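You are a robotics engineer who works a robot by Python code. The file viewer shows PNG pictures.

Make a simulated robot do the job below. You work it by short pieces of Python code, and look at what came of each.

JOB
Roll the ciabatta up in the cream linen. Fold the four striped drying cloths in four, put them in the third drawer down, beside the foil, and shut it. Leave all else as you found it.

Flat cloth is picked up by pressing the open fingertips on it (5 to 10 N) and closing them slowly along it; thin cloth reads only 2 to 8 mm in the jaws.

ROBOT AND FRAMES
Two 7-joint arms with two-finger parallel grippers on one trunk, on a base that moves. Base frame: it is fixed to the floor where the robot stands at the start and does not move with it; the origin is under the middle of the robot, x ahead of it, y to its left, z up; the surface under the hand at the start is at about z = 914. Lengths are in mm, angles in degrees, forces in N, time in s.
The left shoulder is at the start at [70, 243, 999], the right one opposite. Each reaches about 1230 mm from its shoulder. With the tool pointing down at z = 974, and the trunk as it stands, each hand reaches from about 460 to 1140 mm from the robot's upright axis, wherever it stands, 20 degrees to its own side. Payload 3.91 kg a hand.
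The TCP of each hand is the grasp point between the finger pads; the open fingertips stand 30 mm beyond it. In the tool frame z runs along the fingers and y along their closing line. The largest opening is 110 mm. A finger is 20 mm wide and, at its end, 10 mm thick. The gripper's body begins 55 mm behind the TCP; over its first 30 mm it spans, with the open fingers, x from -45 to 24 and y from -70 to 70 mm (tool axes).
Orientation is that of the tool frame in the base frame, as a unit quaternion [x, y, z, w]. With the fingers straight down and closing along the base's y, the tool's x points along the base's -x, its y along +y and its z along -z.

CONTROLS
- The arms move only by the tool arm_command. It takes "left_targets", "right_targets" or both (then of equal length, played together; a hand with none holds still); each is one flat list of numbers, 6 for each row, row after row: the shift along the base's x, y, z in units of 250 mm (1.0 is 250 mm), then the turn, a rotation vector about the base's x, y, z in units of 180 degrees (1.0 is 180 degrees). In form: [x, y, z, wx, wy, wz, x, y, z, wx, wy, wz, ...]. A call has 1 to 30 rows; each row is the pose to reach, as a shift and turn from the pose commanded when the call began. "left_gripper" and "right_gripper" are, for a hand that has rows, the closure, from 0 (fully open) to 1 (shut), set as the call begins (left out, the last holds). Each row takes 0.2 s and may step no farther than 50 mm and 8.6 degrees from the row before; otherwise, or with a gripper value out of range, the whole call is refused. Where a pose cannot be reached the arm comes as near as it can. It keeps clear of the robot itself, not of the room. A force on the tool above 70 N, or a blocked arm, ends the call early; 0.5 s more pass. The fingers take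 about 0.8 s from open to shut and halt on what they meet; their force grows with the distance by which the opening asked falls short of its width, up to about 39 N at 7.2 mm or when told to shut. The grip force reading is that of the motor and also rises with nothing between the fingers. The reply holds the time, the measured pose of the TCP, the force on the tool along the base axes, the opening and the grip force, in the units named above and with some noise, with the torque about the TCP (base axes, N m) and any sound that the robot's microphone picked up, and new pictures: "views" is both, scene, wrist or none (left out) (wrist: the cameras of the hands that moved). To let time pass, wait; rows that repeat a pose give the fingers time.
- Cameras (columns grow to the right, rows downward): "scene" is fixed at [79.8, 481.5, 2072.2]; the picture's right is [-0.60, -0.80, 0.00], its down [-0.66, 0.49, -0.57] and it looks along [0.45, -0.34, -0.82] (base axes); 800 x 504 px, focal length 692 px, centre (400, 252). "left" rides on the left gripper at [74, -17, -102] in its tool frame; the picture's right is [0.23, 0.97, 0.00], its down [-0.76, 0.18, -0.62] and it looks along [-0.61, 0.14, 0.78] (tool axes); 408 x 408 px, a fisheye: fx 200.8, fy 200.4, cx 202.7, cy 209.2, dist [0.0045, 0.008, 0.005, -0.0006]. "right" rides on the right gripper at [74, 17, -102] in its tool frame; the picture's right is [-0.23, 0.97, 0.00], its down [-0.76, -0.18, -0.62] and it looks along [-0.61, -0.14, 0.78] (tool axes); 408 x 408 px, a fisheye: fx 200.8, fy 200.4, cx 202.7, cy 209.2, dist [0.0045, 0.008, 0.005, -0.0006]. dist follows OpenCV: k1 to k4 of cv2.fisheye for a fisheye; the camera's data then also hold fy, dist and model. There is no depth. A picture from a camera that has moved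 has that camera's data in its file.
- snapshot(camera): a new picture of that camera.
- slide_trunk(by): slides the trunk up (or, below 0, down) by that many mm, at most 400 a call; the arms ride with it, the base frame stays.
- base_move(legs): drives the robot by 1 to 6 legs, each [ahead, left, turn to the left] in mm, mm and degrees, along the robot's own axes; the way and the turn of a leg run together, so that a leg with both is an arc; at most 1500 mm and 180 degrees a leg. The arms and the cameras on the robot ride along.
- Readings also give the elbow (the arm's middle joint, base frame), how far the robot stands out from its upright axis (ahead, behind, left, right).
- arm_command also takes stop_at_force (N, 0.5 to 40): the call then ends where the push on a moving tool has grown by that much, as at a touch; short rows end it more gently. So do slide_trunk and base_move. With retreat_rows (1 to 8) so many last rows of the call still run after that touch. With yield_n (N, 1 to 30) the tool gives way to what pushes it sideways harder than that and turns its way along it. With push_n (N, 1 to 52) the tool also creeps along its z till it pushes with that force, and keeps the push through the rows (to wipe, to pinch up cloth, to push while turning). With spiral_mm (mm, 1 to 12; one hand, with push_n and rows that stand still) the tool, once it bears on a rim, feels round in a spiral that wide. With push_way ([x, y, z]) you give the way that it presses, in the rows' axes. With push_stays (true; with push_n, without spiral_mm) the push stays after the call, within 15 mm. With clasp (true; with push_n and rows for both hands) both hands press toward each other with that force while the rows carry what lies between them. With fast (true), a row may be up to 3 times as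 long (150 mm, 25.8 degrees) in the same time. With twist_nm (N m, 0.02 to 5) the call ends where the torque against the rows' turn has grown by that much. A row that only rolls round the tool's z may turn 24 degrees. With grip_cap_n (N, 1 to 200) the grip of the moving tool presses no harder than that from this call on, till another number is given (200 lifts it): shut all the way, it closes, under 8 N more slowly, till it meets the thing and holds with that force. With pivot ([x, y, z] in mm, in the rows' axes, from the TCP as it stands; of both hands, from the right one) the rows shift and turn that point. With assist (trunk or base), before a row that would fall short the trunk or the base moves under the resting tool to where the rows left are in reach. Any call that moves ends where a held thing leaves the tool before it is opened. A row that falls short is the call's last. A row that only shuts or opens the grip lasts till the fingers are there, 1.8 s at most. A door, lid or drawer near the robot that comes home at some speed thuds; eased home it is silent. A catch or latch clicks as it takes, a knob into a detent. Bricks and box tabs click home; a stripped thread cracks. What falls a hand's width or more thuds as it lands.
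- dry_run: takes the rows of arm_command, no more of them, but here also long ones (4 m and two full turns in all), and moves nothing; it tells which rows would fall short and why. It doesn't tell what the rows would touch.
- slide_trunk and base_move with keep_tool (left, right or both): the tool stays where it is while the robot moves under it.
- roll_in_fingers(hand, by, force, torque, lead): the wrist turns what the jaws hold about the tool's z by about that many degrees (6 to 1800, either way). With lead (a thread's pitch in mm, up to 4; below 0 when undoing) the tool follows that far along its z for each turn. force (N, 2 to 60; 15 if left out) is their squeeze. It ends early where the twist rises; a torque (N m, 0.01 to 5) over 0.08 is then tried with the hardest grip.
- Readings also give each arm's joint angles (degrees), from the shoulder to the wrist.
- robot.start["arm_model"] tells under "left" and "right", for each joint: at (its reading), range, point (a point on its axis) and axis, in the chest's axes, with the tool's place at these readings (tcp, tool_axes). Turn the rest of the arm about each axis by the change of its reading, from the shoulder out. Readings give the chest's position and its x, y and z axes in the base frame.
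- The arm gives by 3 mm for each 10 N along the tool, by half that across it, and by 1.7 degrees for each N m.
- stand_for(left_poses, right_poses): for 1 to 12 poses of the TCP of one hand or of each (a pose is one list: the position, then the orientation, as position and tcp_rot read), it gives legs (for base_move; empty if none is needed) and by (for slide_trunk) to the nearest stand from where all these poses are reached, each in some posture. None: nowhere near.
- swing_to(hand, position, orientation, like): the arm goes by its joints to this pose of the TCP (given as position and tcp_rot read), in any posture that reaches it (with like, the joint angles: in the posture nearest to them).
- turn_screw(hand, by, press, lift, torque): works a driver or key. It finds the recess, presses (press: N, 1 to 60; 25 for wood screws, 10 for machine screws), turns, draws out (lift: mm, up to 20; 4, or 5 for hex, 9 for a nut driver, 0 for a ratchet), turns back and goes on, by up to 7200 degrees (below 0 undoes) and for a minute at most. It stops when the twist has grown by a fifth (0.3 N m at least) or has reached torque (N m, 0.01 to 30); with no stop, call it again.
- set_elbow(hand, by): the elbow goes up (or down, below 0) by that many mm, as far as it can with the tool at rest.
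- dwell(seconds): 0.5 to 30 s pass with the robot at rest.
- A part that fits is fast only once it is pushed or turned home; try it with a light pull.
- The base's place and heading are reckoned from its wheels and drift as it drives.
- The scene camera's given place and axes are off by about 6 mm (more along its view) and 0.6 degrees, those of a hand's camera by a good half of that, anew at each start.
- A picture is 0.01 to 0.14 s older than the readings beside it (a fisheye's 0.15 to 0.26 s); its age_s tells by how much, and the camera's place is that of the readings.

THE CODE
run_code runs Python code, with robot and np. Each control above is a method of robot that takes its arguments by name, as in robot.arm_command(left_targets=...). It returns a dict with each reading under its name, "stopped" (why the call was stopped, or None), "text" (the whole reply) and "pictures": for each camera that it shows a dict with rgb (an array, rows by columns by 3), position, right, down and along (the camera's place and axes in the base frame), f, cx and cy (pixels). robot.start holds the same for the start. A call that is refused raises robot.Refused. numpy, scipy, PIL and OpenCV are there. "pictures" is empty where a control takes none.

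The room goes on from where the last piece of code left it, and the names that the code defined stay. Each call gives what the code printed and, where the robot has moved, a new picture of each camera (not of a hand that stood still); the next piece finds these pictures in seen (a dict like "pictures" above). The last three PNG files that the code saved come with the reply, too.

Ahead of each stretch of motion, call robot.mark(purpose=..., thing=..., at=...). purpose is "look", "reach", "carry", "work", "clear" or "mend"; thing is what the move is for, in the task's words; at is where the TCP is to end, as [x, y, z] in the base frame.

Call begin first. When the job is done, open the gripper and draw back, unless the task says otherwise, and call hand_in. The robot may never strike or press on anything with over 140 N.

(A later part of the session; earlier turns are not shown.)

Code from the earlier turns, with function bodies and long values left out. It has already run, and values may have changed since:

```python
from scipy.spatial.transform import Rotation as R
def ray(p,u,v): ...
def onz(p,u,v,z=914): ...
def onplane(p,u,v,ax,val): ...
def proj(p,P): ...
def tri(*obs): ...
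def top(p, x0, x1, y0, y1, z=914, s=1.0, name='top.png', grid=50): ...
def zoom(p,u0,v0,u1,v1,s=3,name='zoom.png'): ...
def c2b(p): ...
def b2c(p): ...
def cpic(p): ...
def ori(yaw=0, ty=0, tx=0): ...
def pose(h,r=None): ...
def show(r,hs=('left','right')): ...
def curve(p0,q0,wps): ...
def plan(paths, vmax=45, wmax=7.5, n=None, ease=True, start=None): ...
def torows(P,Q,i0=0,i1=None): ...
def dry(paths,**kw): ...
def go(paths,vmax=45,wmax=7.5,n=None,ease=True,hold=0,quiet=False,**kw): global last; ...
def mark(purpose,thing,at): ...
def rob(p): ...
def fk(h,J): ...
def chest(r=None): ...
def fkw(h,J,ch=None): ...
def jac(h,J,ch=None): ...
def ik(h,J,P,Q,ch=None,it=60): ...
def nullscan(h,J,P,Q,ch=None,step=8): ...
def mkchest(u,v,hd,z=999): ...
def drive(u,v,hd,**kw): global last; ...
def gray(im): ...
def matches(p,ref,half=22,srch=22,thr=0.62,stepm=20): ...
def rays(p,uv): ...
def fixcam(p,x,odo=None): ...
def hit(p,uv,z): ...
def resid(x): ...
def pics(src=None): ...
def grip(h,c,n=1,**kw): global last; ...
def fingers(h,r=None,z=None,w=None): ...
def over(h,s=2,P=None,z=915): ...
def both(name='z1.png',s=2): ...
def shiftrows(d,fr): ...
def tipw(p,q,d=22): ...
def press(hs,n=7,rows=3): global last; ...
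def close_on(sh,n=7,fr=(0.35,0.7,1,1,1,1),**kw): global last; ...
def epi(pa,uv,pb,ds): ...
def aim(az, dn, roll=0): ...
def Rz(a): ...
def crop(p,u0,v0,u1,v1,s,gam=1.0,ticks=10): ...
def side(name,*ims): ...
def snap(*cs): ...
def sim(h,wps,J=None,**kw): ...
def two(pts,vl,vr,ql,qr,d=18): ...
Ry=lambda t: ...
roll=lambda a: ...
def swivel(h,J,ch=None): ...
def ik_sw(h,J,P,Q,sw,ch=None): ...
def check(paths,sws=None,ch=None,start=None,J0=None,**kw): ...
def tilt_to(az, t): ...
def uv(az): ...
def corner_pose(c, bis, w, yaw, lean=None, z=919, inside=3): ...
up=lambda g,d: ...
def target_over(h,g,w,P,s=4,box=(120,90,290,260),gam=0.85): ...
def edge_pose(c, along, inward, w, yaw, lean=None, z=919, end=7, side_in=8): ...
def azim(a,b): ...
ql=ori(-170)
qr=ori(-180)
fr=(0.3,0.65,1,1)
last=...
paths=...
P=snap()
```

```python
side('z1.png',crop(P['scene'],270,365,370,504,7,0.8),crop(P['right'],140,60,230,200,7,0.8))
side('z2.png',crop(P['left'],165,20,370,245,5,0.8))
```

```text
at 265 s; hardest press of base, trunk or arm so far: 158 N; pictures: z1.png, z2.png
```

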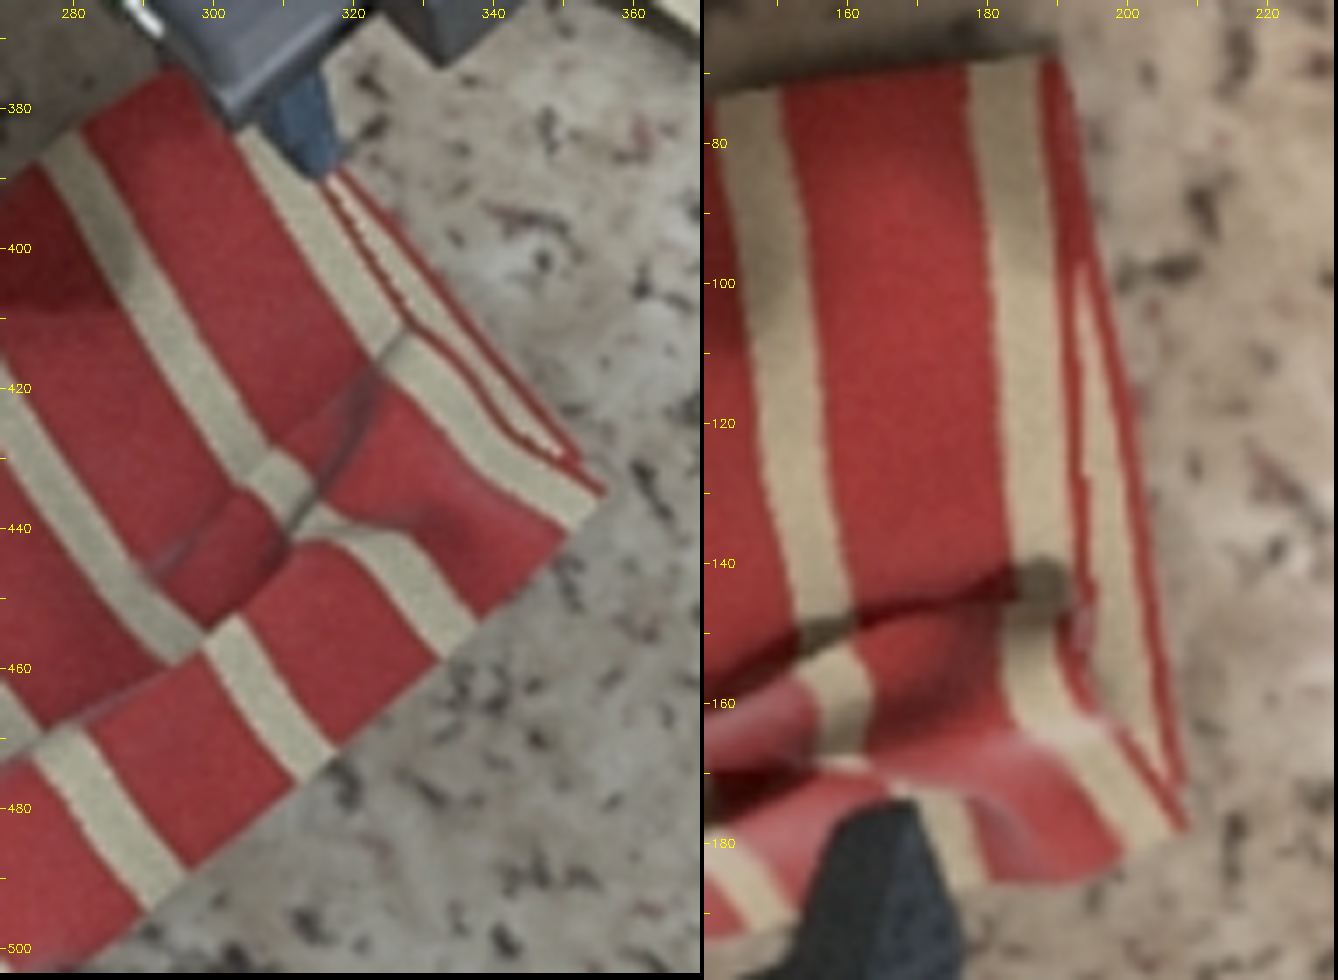

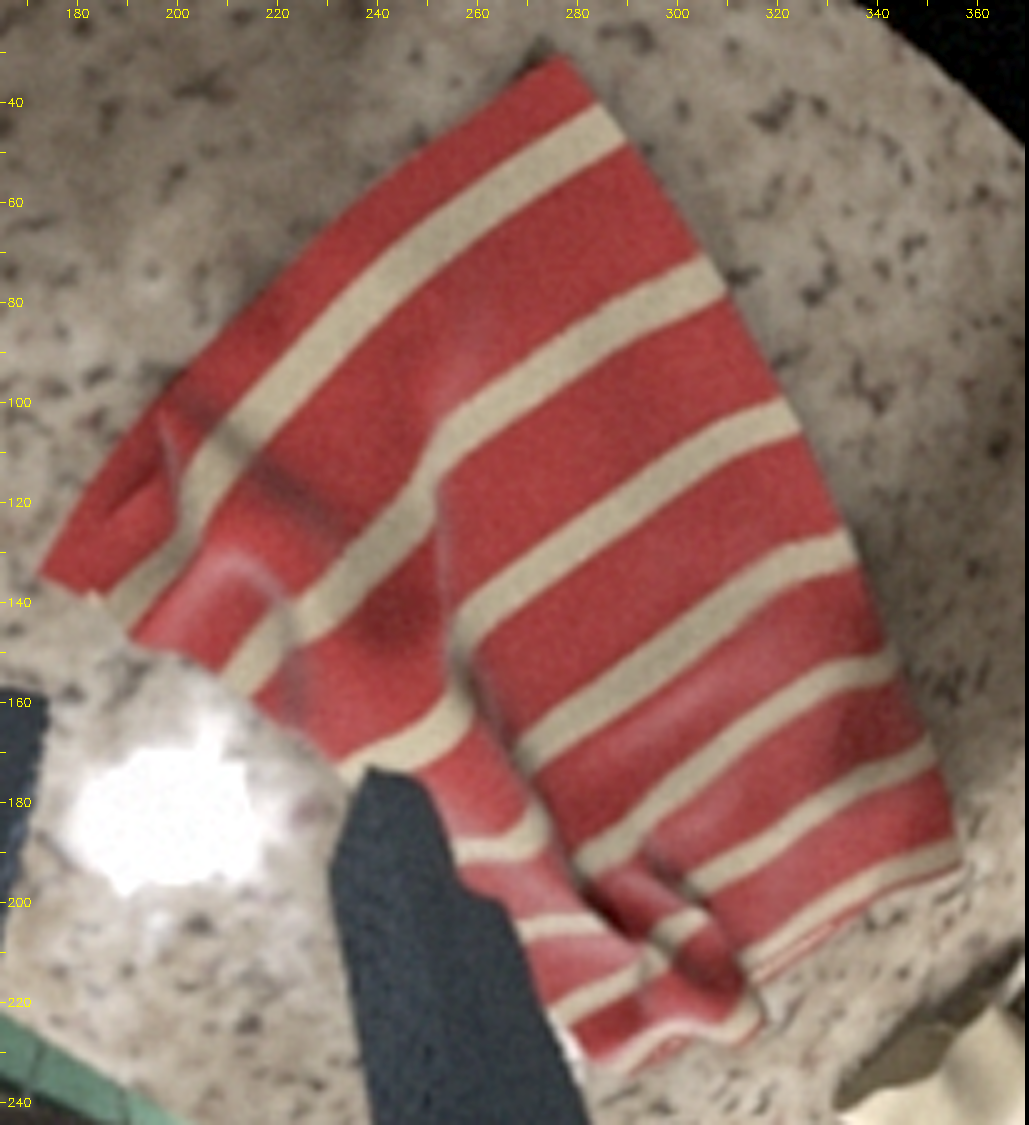

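```python
qn=ori(0,-11);qf=ori(-180,11)
gn=tipw([518,376,921],qn,30);gf=tipw([640,371,921],qf,30)
paths={'left':[([480,440,1060],ori(-75,-8)),up(gn,50)],'right':[([630,300,1060],ori(-180,6)),up(gf,50)]}
ok=check(paths)
mark('reach','red striped cloth',gn[0])
if ok:
    go(paths,vmax=25,wmax=8,left_gripper=0.42,right_gripper=0.42,views='wrist')
    P=pics(last['pictures'])
    side('z1.png',target_over('left',gn,64,P,box=(100,60,310,230)),target_over('right',gf,64,P,box=(100,60,310,230)))
```

```text
left sw 3 end [ 87.  57. -96. 121.  75. -78.  57.] J6 [-84. -78.] J7 [-108.   57.] elb vmax 798 zmin 1241 []
right sw 26 end [  98.   -1. -114.   65.  -60.   76.   67.] J6 [69. 76.] J7 [67. 85.] elb vmax -65 zmin 1330 []
left [503.2 375.8 999.9] z [ 0.18 -0.   -0.98] y [ 0.  1. -0.] F [0.3 0.6 0.6] w 63.6 g 0.1 elb [ 151.  763. 1246.] J [ 87.  57. -95. 122.  75. -79.  58.]
right [655.1 370.7 999.3] z [-0.19 -0.   -0.98] y [-0. -1.  0.] F [-0.3 -0.6  0.3] w 63.6 g 0.1 elb [ 493.  -83. 1320.] J [  97.    0. -110.   67.  -65.   78.   69.]
t 269.9 stopped None base [-141.   35.] 8.4 chest z 1263.8
   left joints allow a turn about the tool's z of: [230.0, -120.0] | right joints allow a turn about the tool's z of: [110.0, -240.0] | hardest press of base, trunk or arm so far: 158 N | stops so far: 1
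at 270 s; hardest press of base, trunk or arm so far: 158 N; pictures: scene, right, left, z1.png
```

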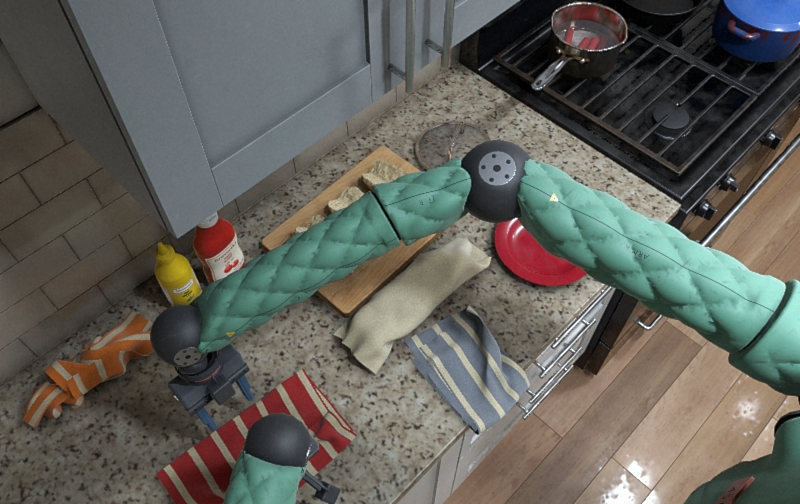

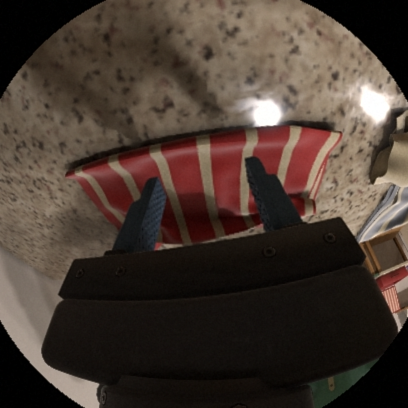

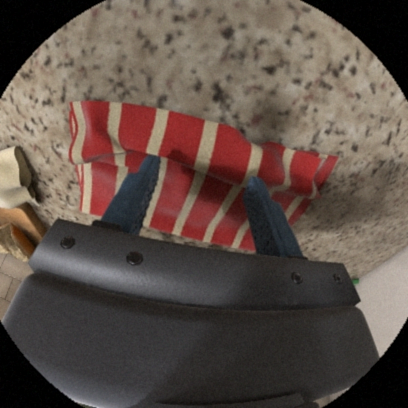

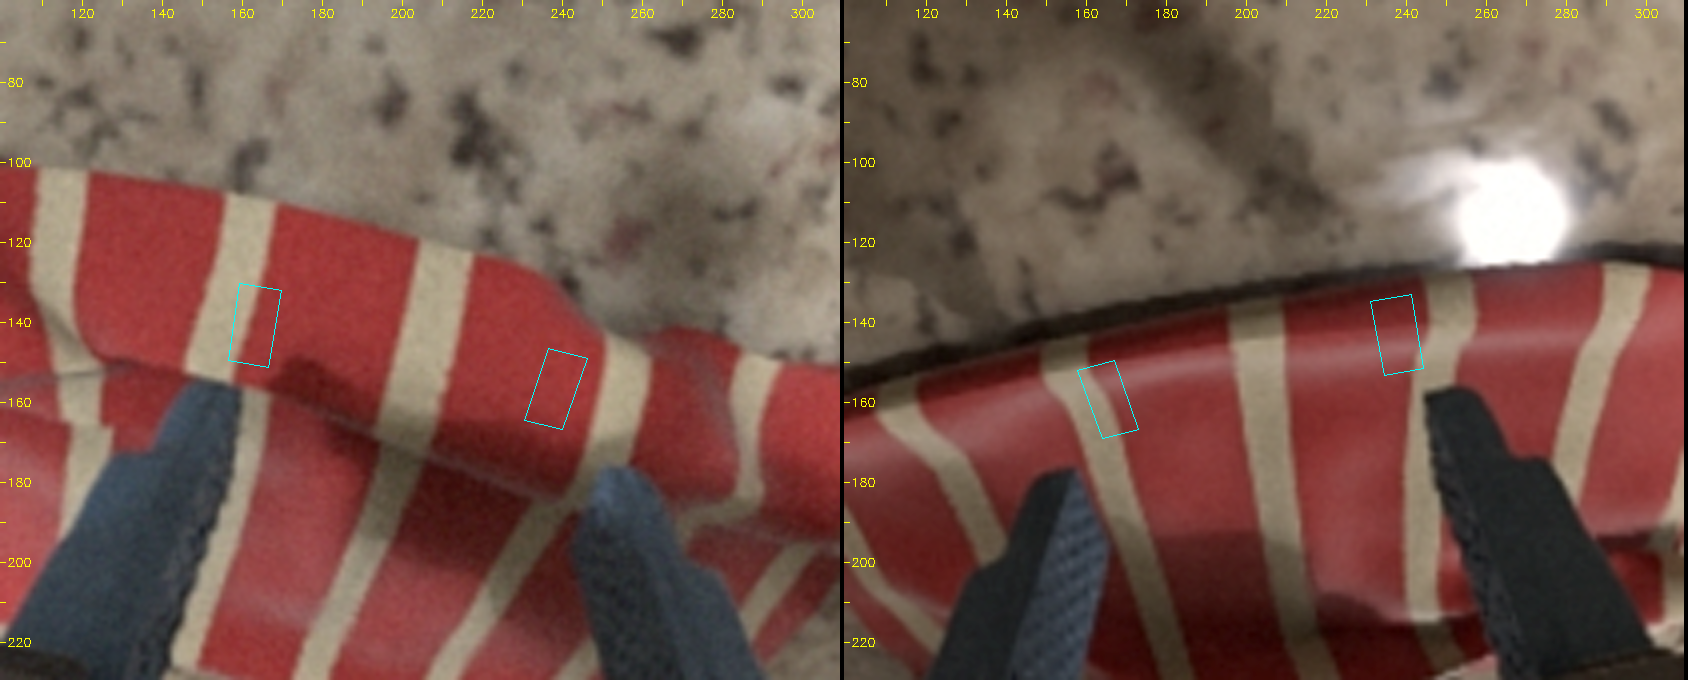

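```python
mark('work','red striped cloth',gn[0])
go({'left':[gn],'right':[gf]},vmax=16,quiet=True)
press(['left','right'],8,rows=4)
close_on({'left':[0,0,0],'right':[0,0,0]},8,fr=(0,)*7,views='wrist')
P=pics(last['pictures'])
side('z1.png',crop(P['left'],80,60,340,230,3,0.8),crop(P['right'],70,60,340,230,3,0.8))
```

```text
left [511.8 375.6 947.4] z [ 0.2  -0.   -0.98] y [-0.  1. -0.] F [1.3 1.8 9. ] w 63.4 g 0.0 elb [ 158.  758. 1224.] J [ 83.  56. -97. 120.  70. -75.  58.]
right [645.8 371.2 947.7] z [-0.19 -0.   -0.98] y [-0. -1.  0.] F [ 0.6 -0.3  5.8] w 63.4 g 0.1 elb [ 494.  -78. 1292.] J [  94.   -0. -112.   67.  -67.   75.   70.]
t 272.6 stopped None base [-141.   35.] 8.4 chest z 1266.0
   left joints allow a turn about the tool's z of: [230.0, -120.0] | right joints allow a turn about the tool's z of: [110.0, -240.0] | hardest press of base, trunk or arm so far: 158 N | stops so far: 1
left [512.  375.4 947.5] z [ 0.2  -0.   -0.98] y [-0.01  1.   -0.01] F [0.8 0.8 9.3] w 11.1 g 24.5 elb [ 157.  758. 1223.] J [ 83.  56. -97. 120.  70. -75.  58.]
right [646.  371.4 947.8] z [-0.19  0.   -0.98] y [ 0. -1. -0.] F [ 0.2 -0.1  6.4] w 3.1 g 36.0 elb [ 495.  -79. 1291.] J [  94.   -0. -112.   67.  -67.   75.   69.]
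t 276.4 stopped None base [-141.   35.] 8.4 chest z 1265.8
   left joints allow a turn about the tool's z of: [230.0, -120.0] | right joints allow a turn about the tool's z of: [110.0, -240.0] | hardest press of base, trunk or arm so far: 158 N | stops so far: 1
at 276 s; hardest press of base, trunk or arm so far: 158 N; pictures: scene, right, left, z1.png
```

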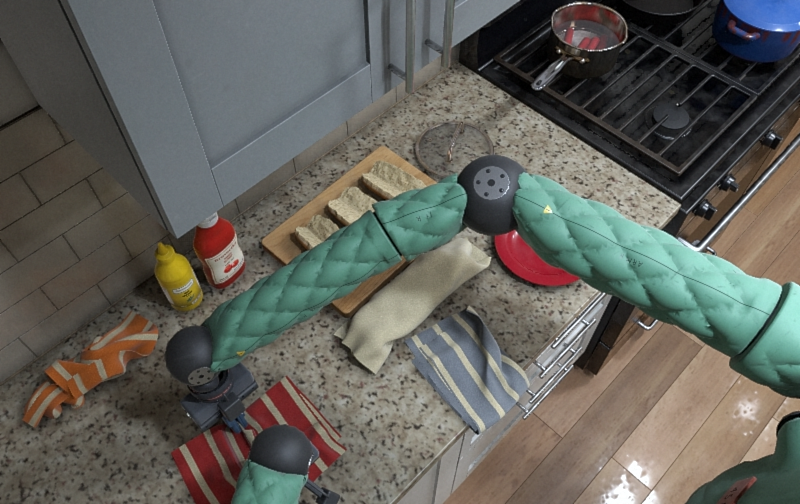

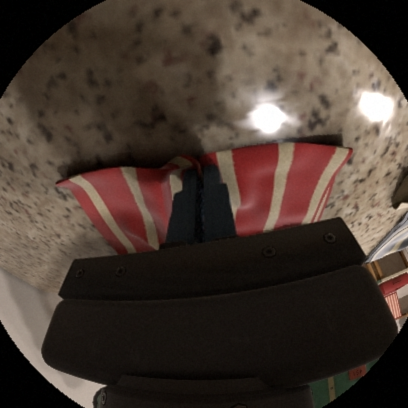

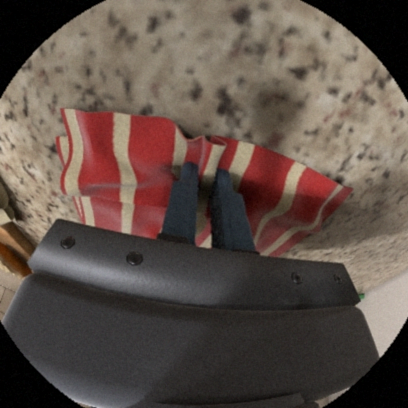

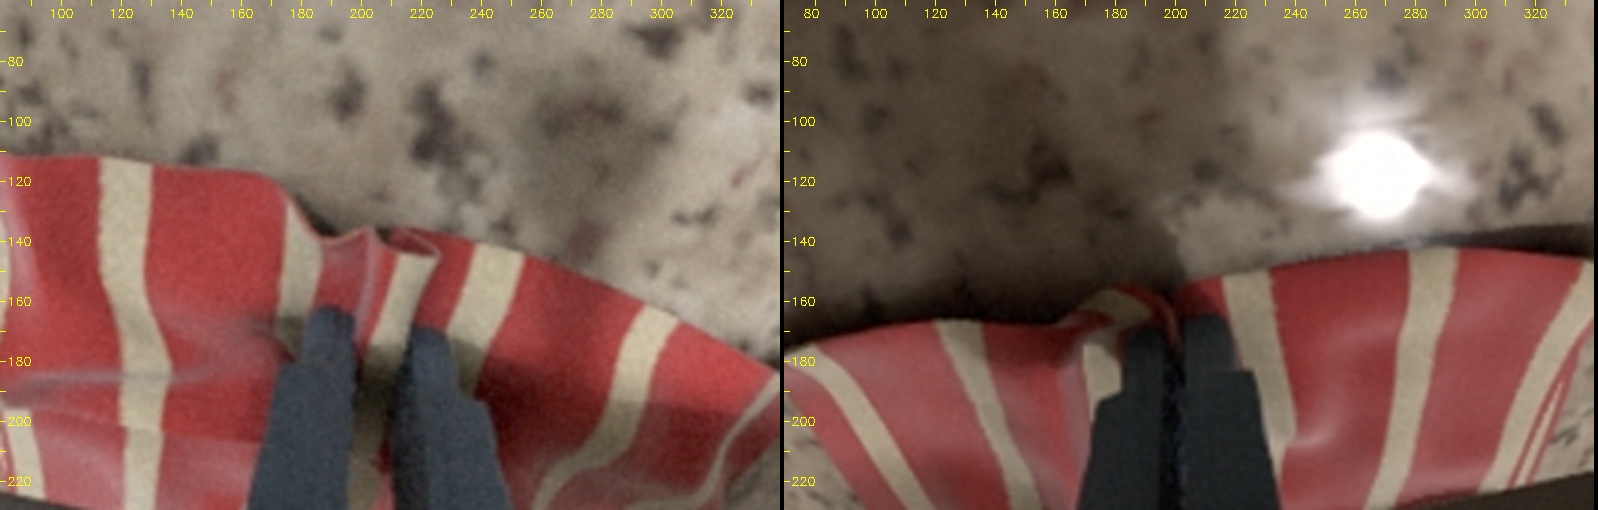

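```python
def pair(pts,sep,dv=-4,qn=qn,qf=qf):
    Rx=lambda t:R.from_euler('x',t,degrees=True)
    return {'left':[tipw([u,v,z],Rx(t)*qn,30) for u,v,z,t in pts],'right':[tipw([u+sep,v+dv,z],Rx(t)*qf,30) for u,v,z,t in pts]}
paths=pair([(518,375,1000,0),(505,355,1085,0),(420,220,1100,0),(354,95,1092,0)],123)
ok=check(paths)
mark('carry','red striped cloth',paths['left'][-1][0])
if ok: go(paths,vmax=24)
P=snap()
side('z1.png',crop(P['scene'],370,290,560,470,4,0.8),crop(P['left'],130,60,290,230,4,0.8))
```

```text
left sw 3 end [ 96.  30. -90. 136.  85. -90.  98.] J6 [-90. -74.] J7 [57. 98.] elb vmax 763 zmin 1218 []
right sw 21 end [ 113.   33. -112.  115.  -65.   75.   82.] J6 [75. 83.] J7 [68. 82.] elb vmax -69 zmin 1283 []
left [ 348.2   94.6 1118.1] z [ 0.18 -0.   -0.98] y [ 0.  1. -0.] F [0.1 0.3 0.3] w 10.5 g 23.2 elb [ 339.  592. 1315.] J [ 96.  30. -89. 137.  85. -91.  98.]
right [ 482.2   90.5 1118.9] z [-0.2  -0.   -0.98] y [-0. -1.  0.] F [-0.4 -0.  -0.2] w 3.1 g 35.9 elb [ 443. -393. 1429.] J [ 112.   33. -110.  116.  -66.   76.   84.]
t 282.2 stopped None base [-141.   35.] 8.4 chest z 1265.6
   left joints allow a turn about the tool's z of: [270.0, -70.0] | right joints allow a turn about the tool's z of: [110.0, -260.0] | hardest press of base, trunk or arm so far: 158 N | stops so far: 1
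at 283 s; hardest press of base, trunk or arm so far: 158 N; pictures: scene, right, left, z1.png
```

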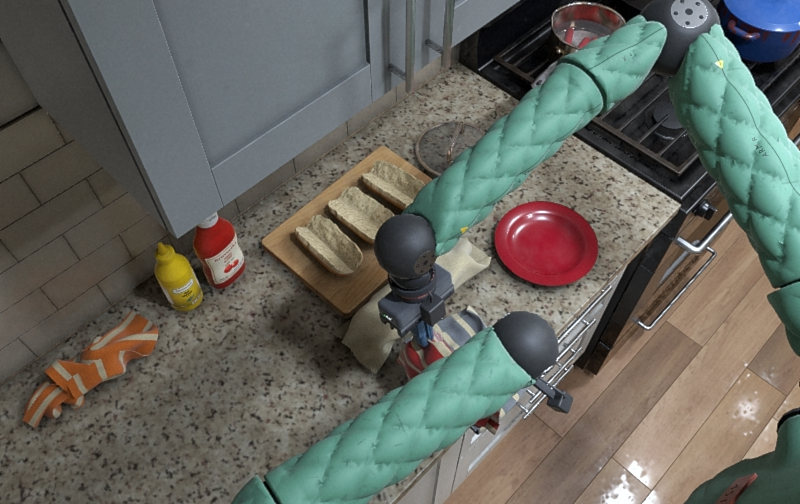

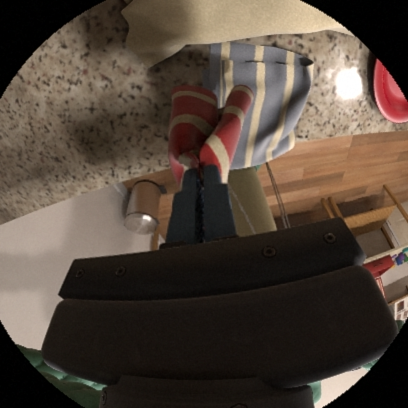

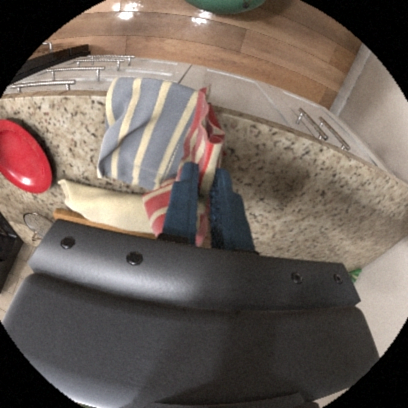

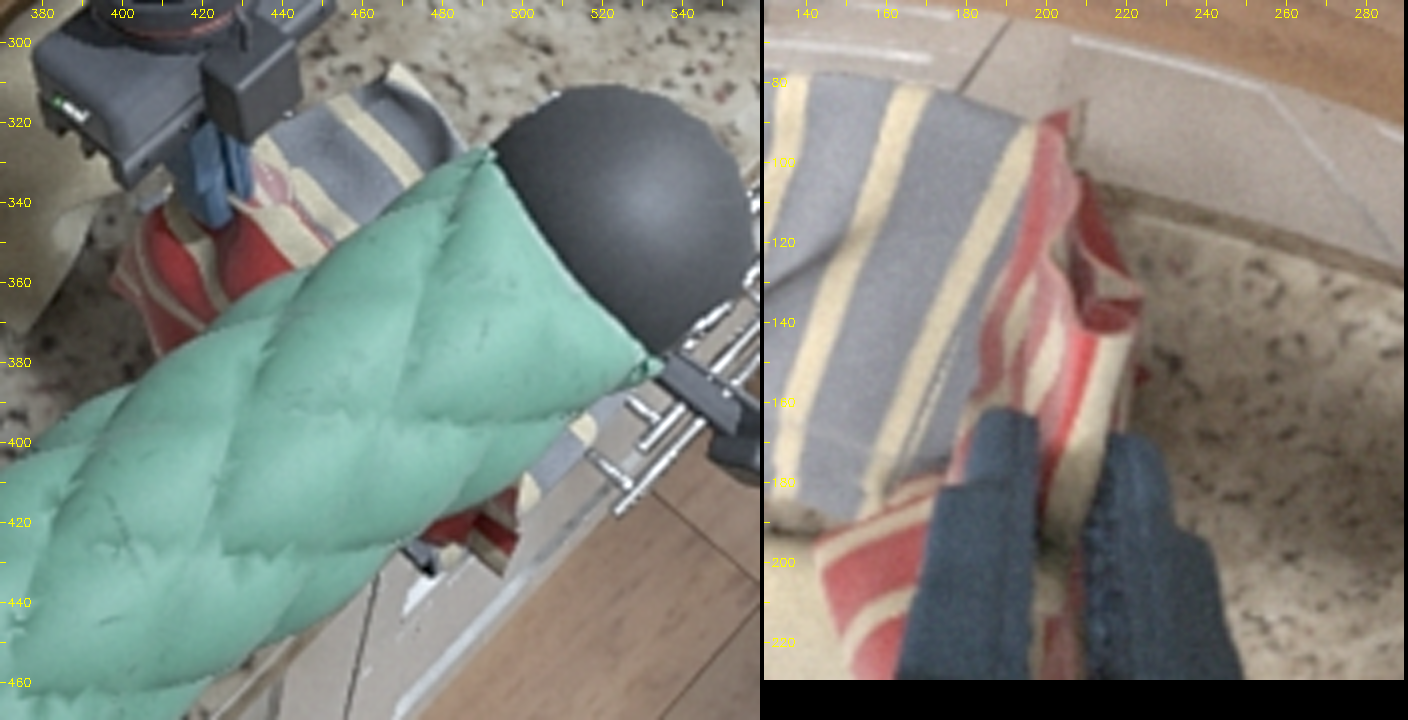

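```python
paths=pair([(354,98,1080,20),(354,78,1046,25),(354,20,1000,27),(354,-48,953,29)],123)
ok=check(paths)
mark('carry','red striped cloth',paths['left'][-1][0])
if ok: go(paths,vmax=16,wmax=6)
P=snap()
side('z1.png',crop(P['left'],100,40,380,260,3,0.8),crop(P['right'],30,40,300,260,3,0.8))
```

```text
left sw 3 end [  85.   -0. -101.  116.   79. -113.  106.] J6 [-113.  -90.] J7 [ 97. 106.] elb vmax 595 zmin 1214 ['J6']
right sw 19 end [ 106.   57. -125.  123.  -67.   46.   54.] J6 [46. 76.] J7 [54. 83.] elb vmax -390 zmin 1335 []
at 283 s; hardest press of base, trunk or arm so far: 158 N; pictures: z1.png
```

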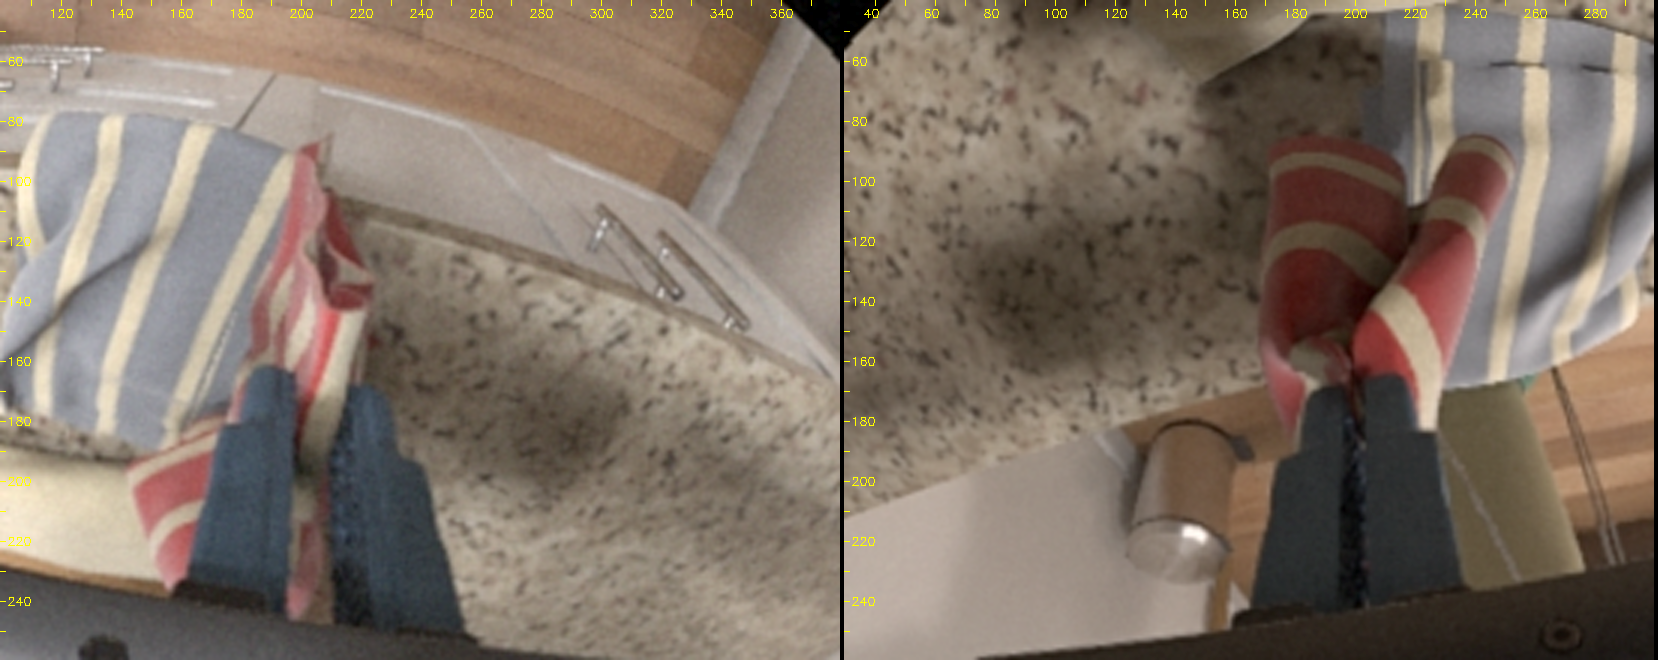

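```python
Rx=lambda t:R.from_euler('x',t,degrees=True)
pts=[(354,98,1080,20),(354,78,1046,25),(354,20,1000,27),(354,-48,953,29)]
paths={'left':[tipw([u,v,z],Rx(min(t*0.5,14))*qn,30) for u,v,z,t in pts],'right':[tipw([u+123,v-4,z],Rx(t)*qf,30) for u,v,z,t in pts]}
ok=check(paths)
if ok: go(paths,vmax=16,wmax=6)
P=snap()
side('z1.png',crop(P['left'],100,40,380,260,3,0.8),crop(P['right'],30,40,300,260,3,0.8))
```

```text
left sw 3 end [  86.    6. -100.  121.   75. -100.  106.] J6 [-101.  -90.] J7 [ 97. 106.] elb vmax 595 zmin 1225 []
right sw 19 end [ 106.   57. -125.  123.  -67.   46.   54.] J6 [46. 76.] J7 [54. 83.] elb vmax -390 zmin 1335 []
left [348.  -55.3 981.5] z [ 0.19  0.24 -0.95] y [-0.    0.97  0.24] F [-0.3  0.6  0.3] w 10.5 g 22.8 elb [ 429.  378. 1254.] J [  89.    5. -102.  122.   77.  -98.  108.]
right [483.1 -66.7 978.8] z [-0.19  0.48 -0.86] y [-0.   -0.87 -0.48] F [-0.  -0.1  0.2] w 3.1 g 35.9 elb [ 324. -601. 1280.] J [  95.   61. -110.  124.  -74.   53.   58.]
t 287.1 stopped None base [-141.   35.] 8.4 chest z 1266.2
   left joints allow a turn about the tool's z of: [280.0, -70.0] | right joints allow a turn about the tool's z of: [130.0, -230.0] | hardest press of base, trunk or arm so far: 158 N | stops so far: 1
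at 287 s; hardest press of base, trunk or arm so far: 158 N; pictures: scene, right, left, z1.png
```

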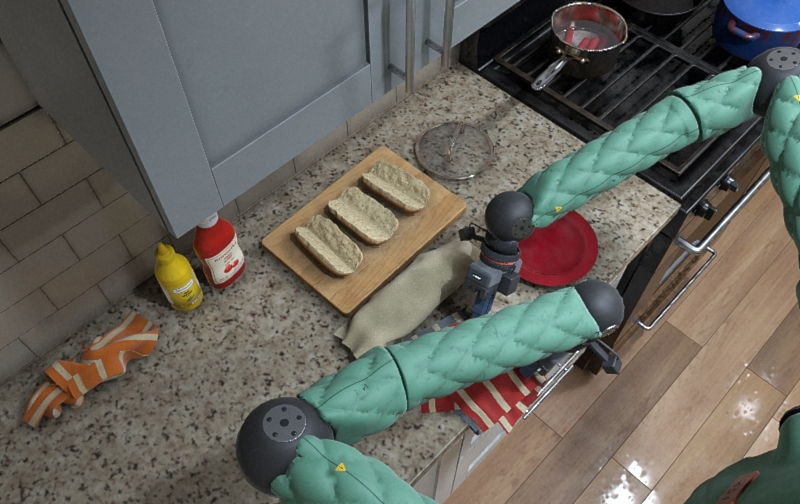

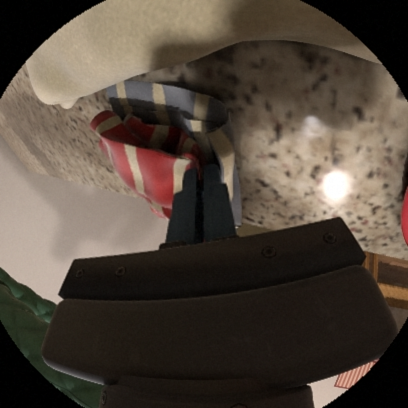

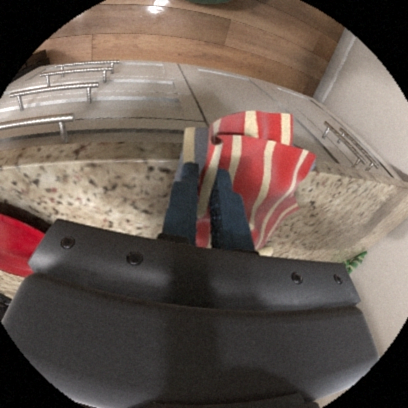

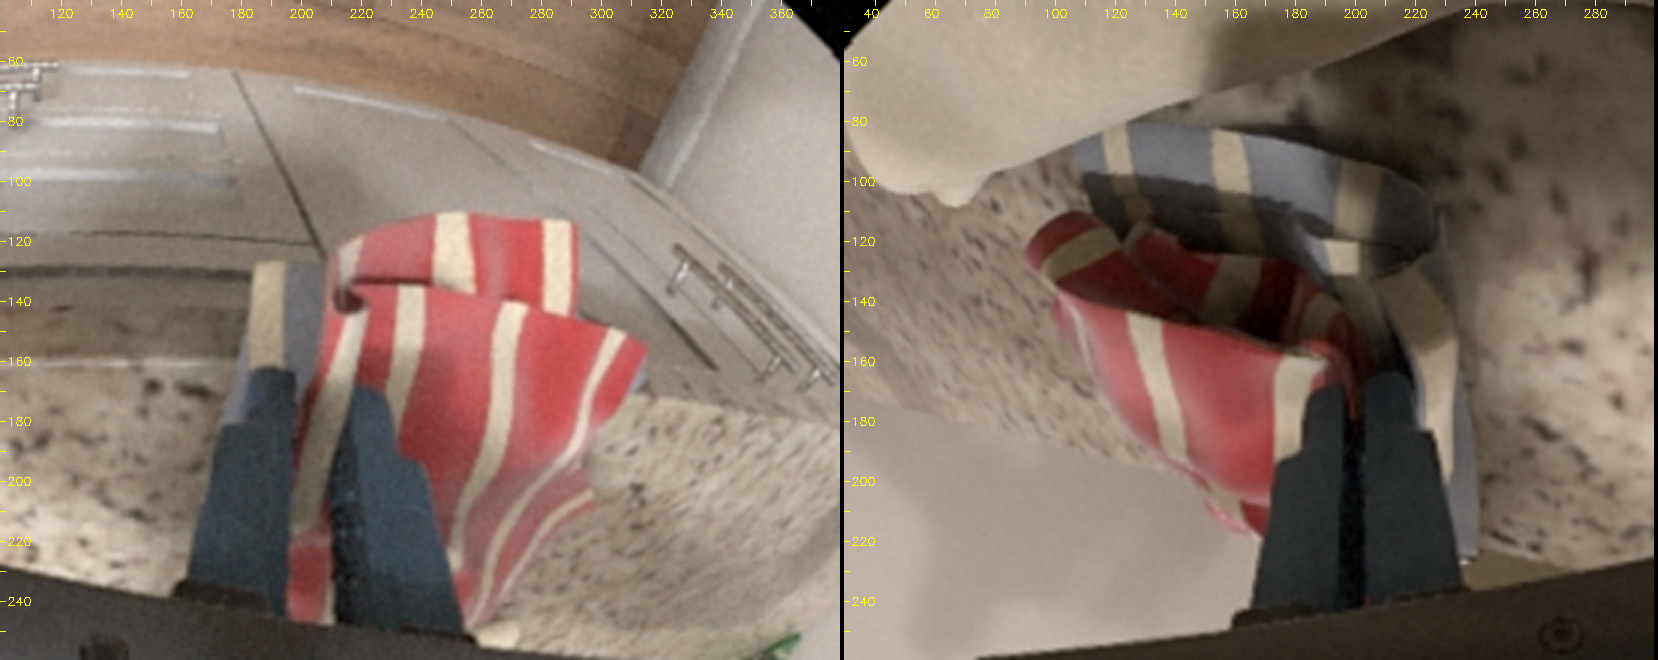

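```python
pl,ql_=pose('left');pr,qr_=pose('right')
paths={'left':[(pl+[0,-14,42],ql_),([420,60,1100],ori(0,-10)),([650,380,1120],ori(0,-12)),([850,490,1070],ori(0,-20))],
       'right':[(pr+[0,-24,38],qr_),([490,-130,1070],ori(-150,5,15)),([500,-130,1100],ori(-115,0,6)),([500,-110,1110],ori(-90))]}
ok=check(paths)
mark('clear','red striped cloth',[850,490,1070])
if ok:
    grip(['left','right'],0.72,grip_cap_n=200)
    go(paths,vmax=40,wmax=7,left_gripper=0.3)
P=snap(); PO=P
side('z1.png',top(P['scene'],290,600,-120,160,z=935,s=2.6,grid=20,name=None),top(P['right'],290,600,-120,160,z=935,s=2.6,grid=20,name=None))
side('z2.png',top(P['scene'],830,1020,340,660,z=918,s=2.8,grid=20,name=None),top(P['left'],830,1020,340,660,z=918,s=2.8,grid=20,name=None))
```

```text
left sw 6 end [ 92.  36. -97.  66.  86. -67.  23.] J6 [-98. -67.] J7 [ 23. 107.] elb vmax 707 zmin 1252 []
right sw 10 end [ 111.   56. -110.  126.  -82.   81.  -15.] J6 [53. 81.] J7 [-15.  58.] elb vmax -579 zmin 1275 []
left [348.5 -54.7 981.8] z [ 0.19  0.24 -0.95] y [-0.    0.97  0.24] F [-0.3  0.5  0.3] w 30.4 g 0.1 elb [ 428.  379. 1254.] J [  89.    5. -102.  122.   77.  -98.  108.]
right [482.7 -66.3 978.7] z [-0.19  0.48 -0.86] y [ 0.   -0.87 -0.49] F [ 0.1 -0.2  0.4] w 31.1 g 0.1 elb [ 324. -601. 1279.] J [  95.   61. -110.  124.  -73.   53.   58.]
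t 288.6 stopped None base [-141.   35.] 8.4 chest z 1266.2
   left joints allow a turn about the tool's z of: [280.0, -70.0] | right joints allow a turn about the tool's z of: [130.0, -230.0] | hardest press of base, trunk or arm so far: 158 N | stops so far: 1
left [ 850.6  489.4 1069. ] z [ 0.34  0.   -0.94] y [-0.  1.  0.] F [0.1 0.2 0.6] w 76.8 g 0.1 elb [ 299.  648. 1257.] J [ 89.  37. -89.  69.  81. -71.  24.]
right [ 500.8 -109.8 1109.5] z [ 0.  0. -1.] y [1. 0. 0.] F [-0.2  0.1  0.1] w 31.1 g 0.1 elb [ 330. -585. 1355.] J [ 109.   58. -106.  127.  -83.   84.  -14.]
t 294.5 stopped None base [-141.   35.] 8.4 chest z 1262.5
   left joints allow a turn about the tool's z of: [190.0, -150.0] | right joints allow a turn about the tool's z of: [190.0, -150.0] | hardest press of base, trunk or arm so far: 158 N | stops so far: 1
at 295 s; hardest press of base, trunk or arm so far: 158 N; pictures: scene, right, left, z1.png, z2.png
```

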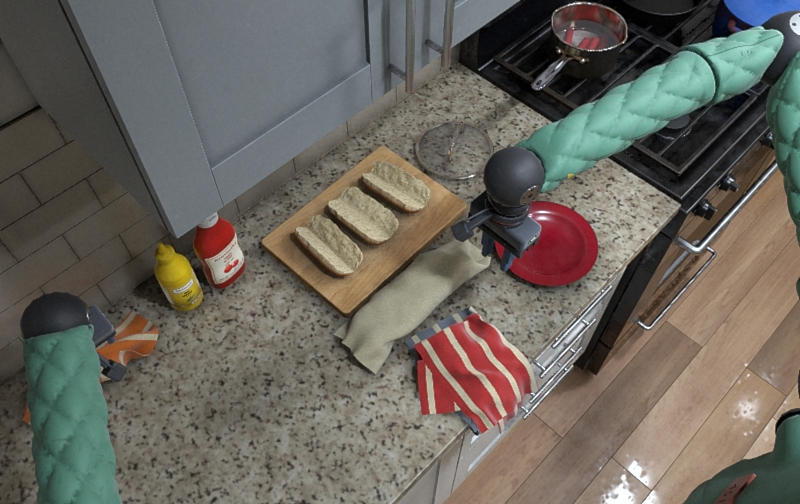

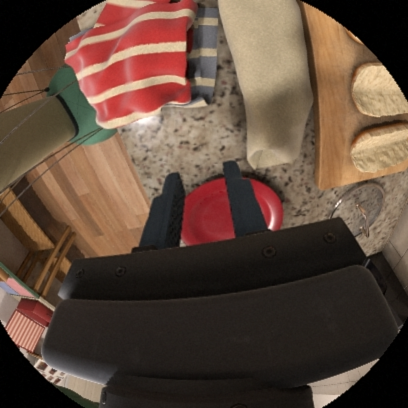

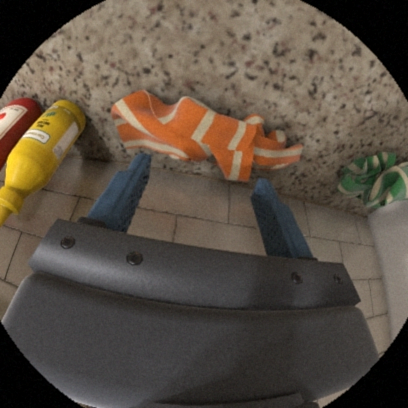

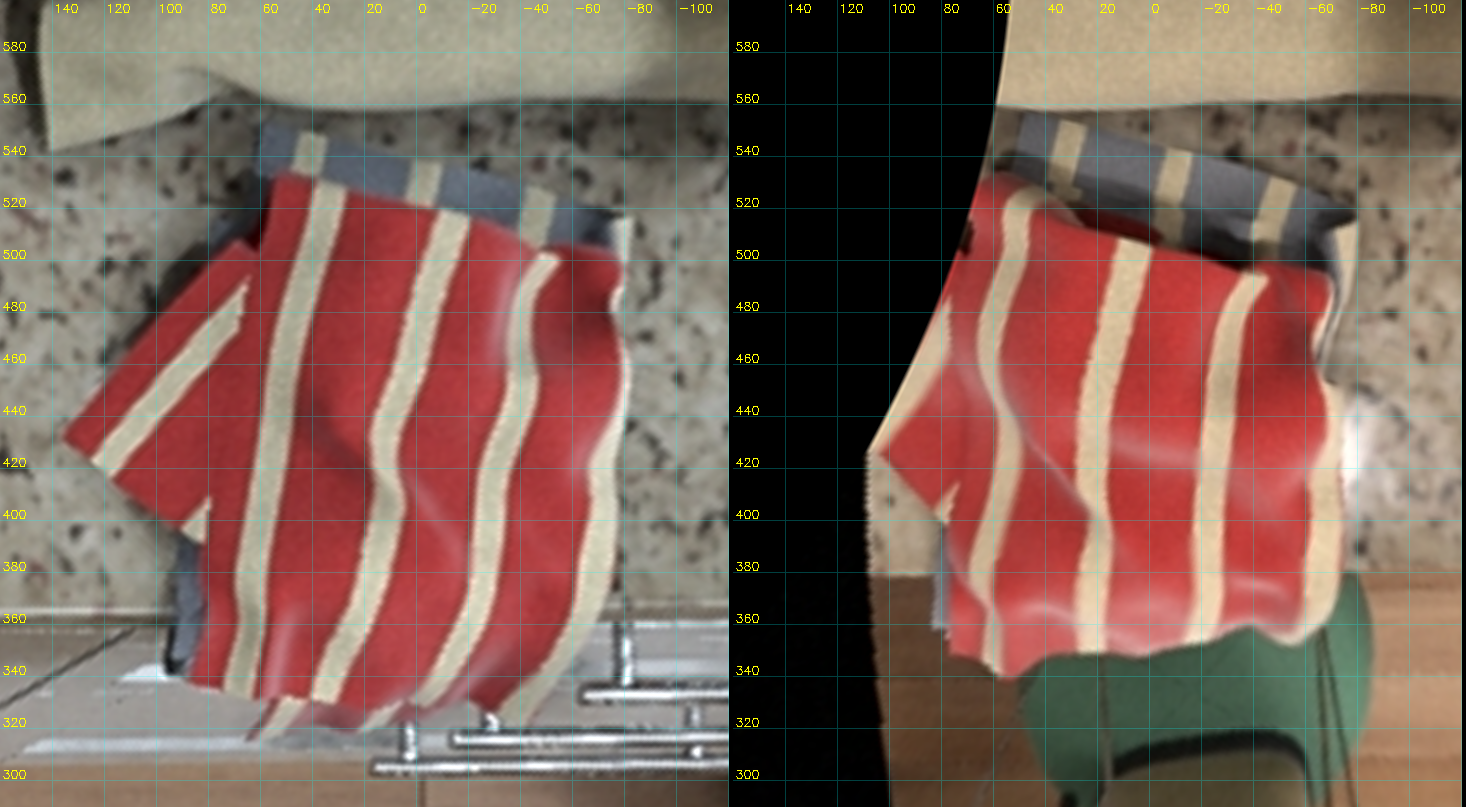

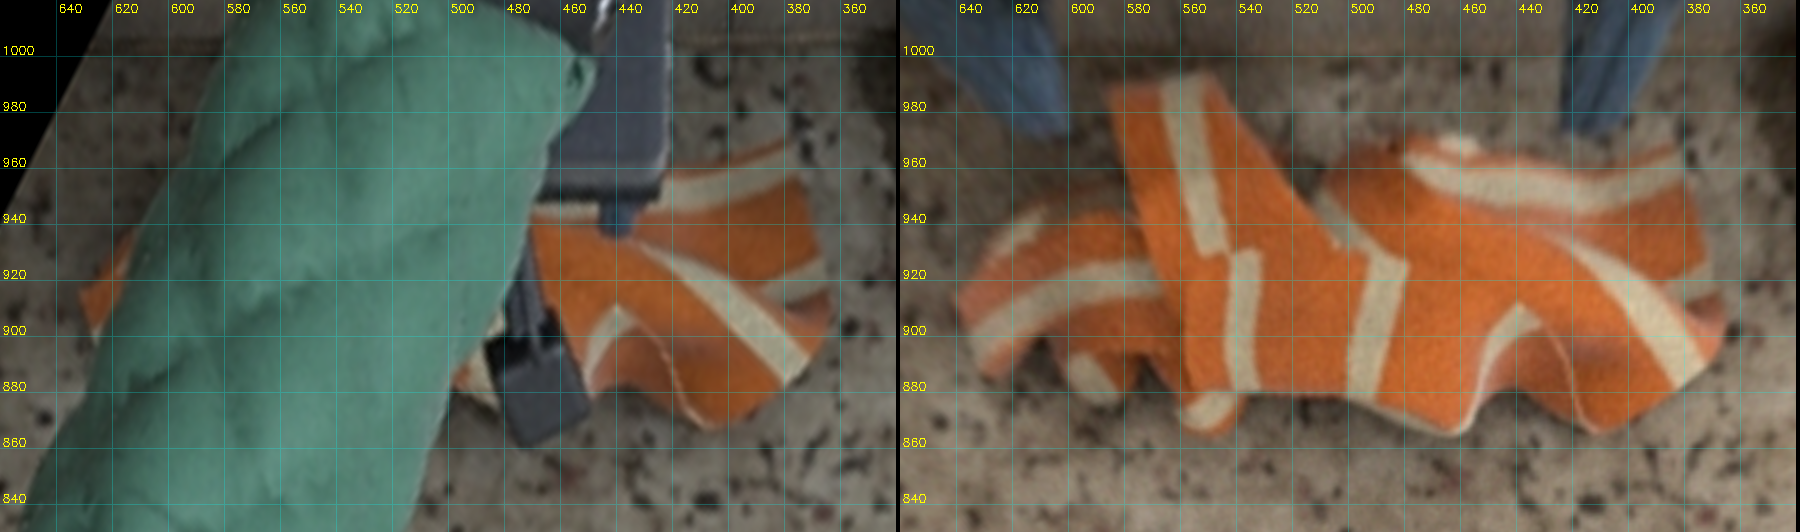

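```python
import inspect
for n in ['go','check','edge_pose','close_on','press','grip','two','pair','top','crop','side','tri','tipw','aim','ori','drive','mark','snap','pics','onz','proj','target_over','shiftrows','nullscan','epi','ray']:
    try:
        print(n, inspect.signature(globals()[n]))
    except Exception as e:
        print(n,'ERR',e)
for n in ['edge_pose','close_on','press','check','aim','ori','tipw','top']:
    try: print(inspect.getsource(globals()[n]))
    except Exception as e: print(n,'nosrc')
P=snap('scene','left','right')
print(P.keys())
from PIL import Image
Image.fromarray(P['scene']['rgb']).resize((1600,1008),Image.LANCZOS).save('s.png')
Image.fromarray(P['left']['rgb']).resize((1020,1020),Image.LANCZOS).save('l.png')
Image.fromarray(P['right']['rgb']).resize((1020,1020),Image.LANCZOS).save('r.png')
show(last)
```

```text
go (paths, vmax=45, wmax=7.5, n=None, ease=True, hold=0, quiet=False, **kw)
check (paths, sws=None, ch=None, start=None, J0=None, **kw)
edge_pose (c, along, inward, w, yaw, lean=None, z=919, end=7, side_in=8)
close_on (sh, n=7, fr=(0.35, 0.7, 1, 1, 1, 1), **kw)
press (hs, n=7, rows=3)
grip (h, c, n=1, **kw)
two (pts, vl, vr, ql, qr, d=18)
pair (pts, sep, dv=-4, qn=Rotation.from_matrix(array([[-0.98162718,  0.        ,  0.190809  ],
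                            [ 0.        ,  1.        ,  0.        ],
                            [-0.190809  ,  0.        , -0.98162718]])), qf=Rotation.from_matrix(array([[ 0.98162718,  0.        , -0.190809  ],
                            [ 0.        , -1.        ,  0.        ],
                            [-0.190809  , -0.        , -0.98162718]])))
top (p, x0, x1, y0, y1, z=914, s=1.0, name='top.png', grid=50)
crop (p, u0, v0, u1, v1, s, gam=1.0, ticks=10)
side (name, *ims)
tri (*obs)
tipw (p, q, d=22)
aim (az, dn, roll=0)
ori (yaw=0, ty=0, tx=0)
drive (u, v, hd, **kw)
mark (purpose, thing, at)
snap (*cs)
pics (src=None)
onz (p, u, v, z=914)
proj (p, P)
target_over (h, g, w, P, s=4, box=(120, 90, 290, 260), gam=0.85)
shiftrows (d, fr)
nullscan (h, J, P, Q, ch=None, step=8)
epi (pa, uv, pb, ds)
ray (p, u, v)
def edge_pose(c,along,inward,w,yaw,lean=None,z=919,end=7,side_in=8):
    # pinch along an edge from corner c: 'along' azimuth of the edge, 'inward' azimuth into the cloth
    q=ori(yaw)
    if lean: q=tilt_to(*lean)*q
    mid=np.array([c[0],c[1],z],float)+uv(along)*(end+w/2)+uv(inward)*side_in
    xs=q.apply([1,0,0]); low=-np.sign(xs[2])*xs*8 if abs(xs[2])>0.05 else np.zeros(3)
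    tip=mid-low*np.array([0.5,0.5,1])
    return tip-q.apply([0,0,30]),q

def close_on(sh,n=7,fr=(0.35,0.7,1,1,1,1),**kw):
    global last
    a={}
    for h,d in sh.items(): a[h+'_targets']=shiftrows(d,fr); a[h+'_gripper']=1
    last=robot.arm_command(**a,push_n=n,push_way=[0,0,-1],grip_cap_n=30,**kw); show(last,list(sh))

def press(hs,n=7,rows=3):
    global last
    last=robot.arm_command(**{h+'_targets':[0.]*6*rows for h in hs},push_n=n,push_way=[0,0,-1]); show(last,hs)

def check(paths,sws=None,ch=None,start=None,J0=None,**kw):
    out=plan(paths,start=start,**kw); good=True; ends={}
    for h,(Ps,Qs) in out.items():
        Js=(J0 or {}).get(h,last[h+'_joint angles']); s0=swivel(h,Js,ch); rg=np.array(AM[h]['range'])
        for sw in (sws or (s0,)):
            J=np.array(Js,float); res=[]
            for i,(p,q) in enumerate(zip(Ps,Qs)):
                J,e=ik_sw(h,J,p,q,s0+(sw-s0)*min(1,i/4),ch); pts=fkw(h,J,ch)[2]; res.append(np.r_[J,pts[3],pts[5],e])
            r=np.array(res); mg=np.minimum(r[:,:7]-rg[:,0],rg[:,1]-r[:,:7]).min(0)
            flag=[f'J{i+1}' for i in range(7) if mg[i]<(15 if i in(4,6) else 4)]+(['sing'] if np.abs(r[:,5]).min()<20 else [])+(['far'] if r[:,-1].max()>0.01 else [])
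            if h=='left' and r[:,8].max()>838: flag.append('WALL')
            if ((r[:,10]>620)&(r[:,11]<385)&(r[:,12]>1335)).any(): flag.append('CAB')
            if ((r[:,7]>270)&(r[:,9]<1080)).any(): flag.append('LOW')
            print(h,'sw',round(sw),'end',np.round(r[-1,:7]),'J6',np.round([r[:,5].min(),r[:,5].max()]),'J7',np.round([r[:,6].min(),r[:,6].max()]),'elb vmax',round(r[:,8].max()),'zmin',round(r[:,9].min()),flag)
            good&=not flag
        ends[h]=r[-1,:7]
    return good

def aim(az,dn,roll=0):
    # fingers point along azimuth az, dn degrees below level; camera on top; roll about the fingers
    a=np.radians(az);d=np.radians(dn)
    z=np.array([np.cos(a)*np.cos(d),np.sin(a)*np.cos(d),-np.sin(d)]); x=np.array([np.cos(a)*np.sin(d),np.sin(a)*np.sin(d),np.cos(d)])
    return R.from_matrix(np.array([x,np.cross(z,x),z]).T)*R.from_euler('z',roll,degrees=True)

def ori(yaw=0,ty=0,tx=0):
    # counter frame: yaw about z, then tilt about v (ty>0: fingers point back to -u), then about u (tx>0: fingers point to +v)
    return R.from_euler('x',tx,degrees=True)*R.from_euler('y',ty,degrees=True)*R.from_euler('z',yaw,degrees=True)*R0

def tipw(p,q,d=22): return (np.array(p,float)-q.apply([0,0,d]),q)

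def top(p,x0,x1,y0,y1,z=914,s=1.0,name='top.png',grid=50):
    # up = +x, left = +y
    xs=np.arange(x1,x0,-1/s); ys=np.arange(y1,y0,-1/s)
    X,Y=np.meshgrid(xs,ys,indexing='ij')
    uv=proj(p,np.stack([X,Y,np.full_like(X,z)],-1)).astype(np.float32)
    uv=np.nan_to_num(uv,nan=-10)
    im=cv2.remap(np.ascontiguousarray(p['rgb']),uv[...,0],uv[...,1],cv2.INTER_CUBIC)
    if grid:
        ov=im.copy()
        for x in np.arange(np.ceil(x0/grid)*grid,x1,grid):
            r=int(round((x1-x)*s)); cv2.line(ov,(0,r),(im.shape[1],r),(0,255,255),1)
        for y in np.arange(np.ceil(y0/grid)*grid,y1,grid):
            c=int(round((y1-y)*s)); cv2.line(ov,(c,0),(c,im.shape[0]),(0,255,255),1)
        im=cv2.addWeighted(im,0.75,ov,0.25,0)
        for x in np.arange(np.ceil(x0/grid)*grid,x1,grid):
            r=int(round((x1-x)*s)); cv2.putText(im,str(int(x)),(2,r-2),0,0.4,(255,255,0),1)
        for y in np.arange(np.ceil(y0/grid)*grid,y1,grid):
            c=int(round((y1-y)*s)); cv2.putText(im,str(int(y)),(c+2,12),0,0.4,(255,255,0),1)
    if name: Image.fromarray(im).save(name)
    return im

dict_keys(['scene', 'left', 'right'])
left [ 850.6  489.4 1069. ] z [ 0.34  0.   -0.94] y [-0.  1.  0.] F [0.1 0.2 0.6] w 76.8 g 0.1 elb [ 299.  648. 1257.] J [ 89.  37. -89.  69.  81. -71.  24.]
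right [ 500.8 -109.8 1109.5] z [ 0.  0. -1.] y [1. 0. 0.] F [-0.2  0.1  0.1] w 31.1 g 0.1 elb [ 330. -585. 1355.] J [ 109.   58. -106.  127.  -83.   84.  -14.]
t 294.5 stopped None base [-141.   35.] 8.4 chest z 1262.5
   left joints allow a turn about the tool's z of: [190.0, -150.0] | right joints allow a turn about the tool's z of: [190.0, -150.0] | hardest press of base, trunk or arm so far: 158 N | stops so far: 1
at 295 s; hardest press of base, trunk or arm so far: 158 N; pictures: s.png, l.png, r.png
```

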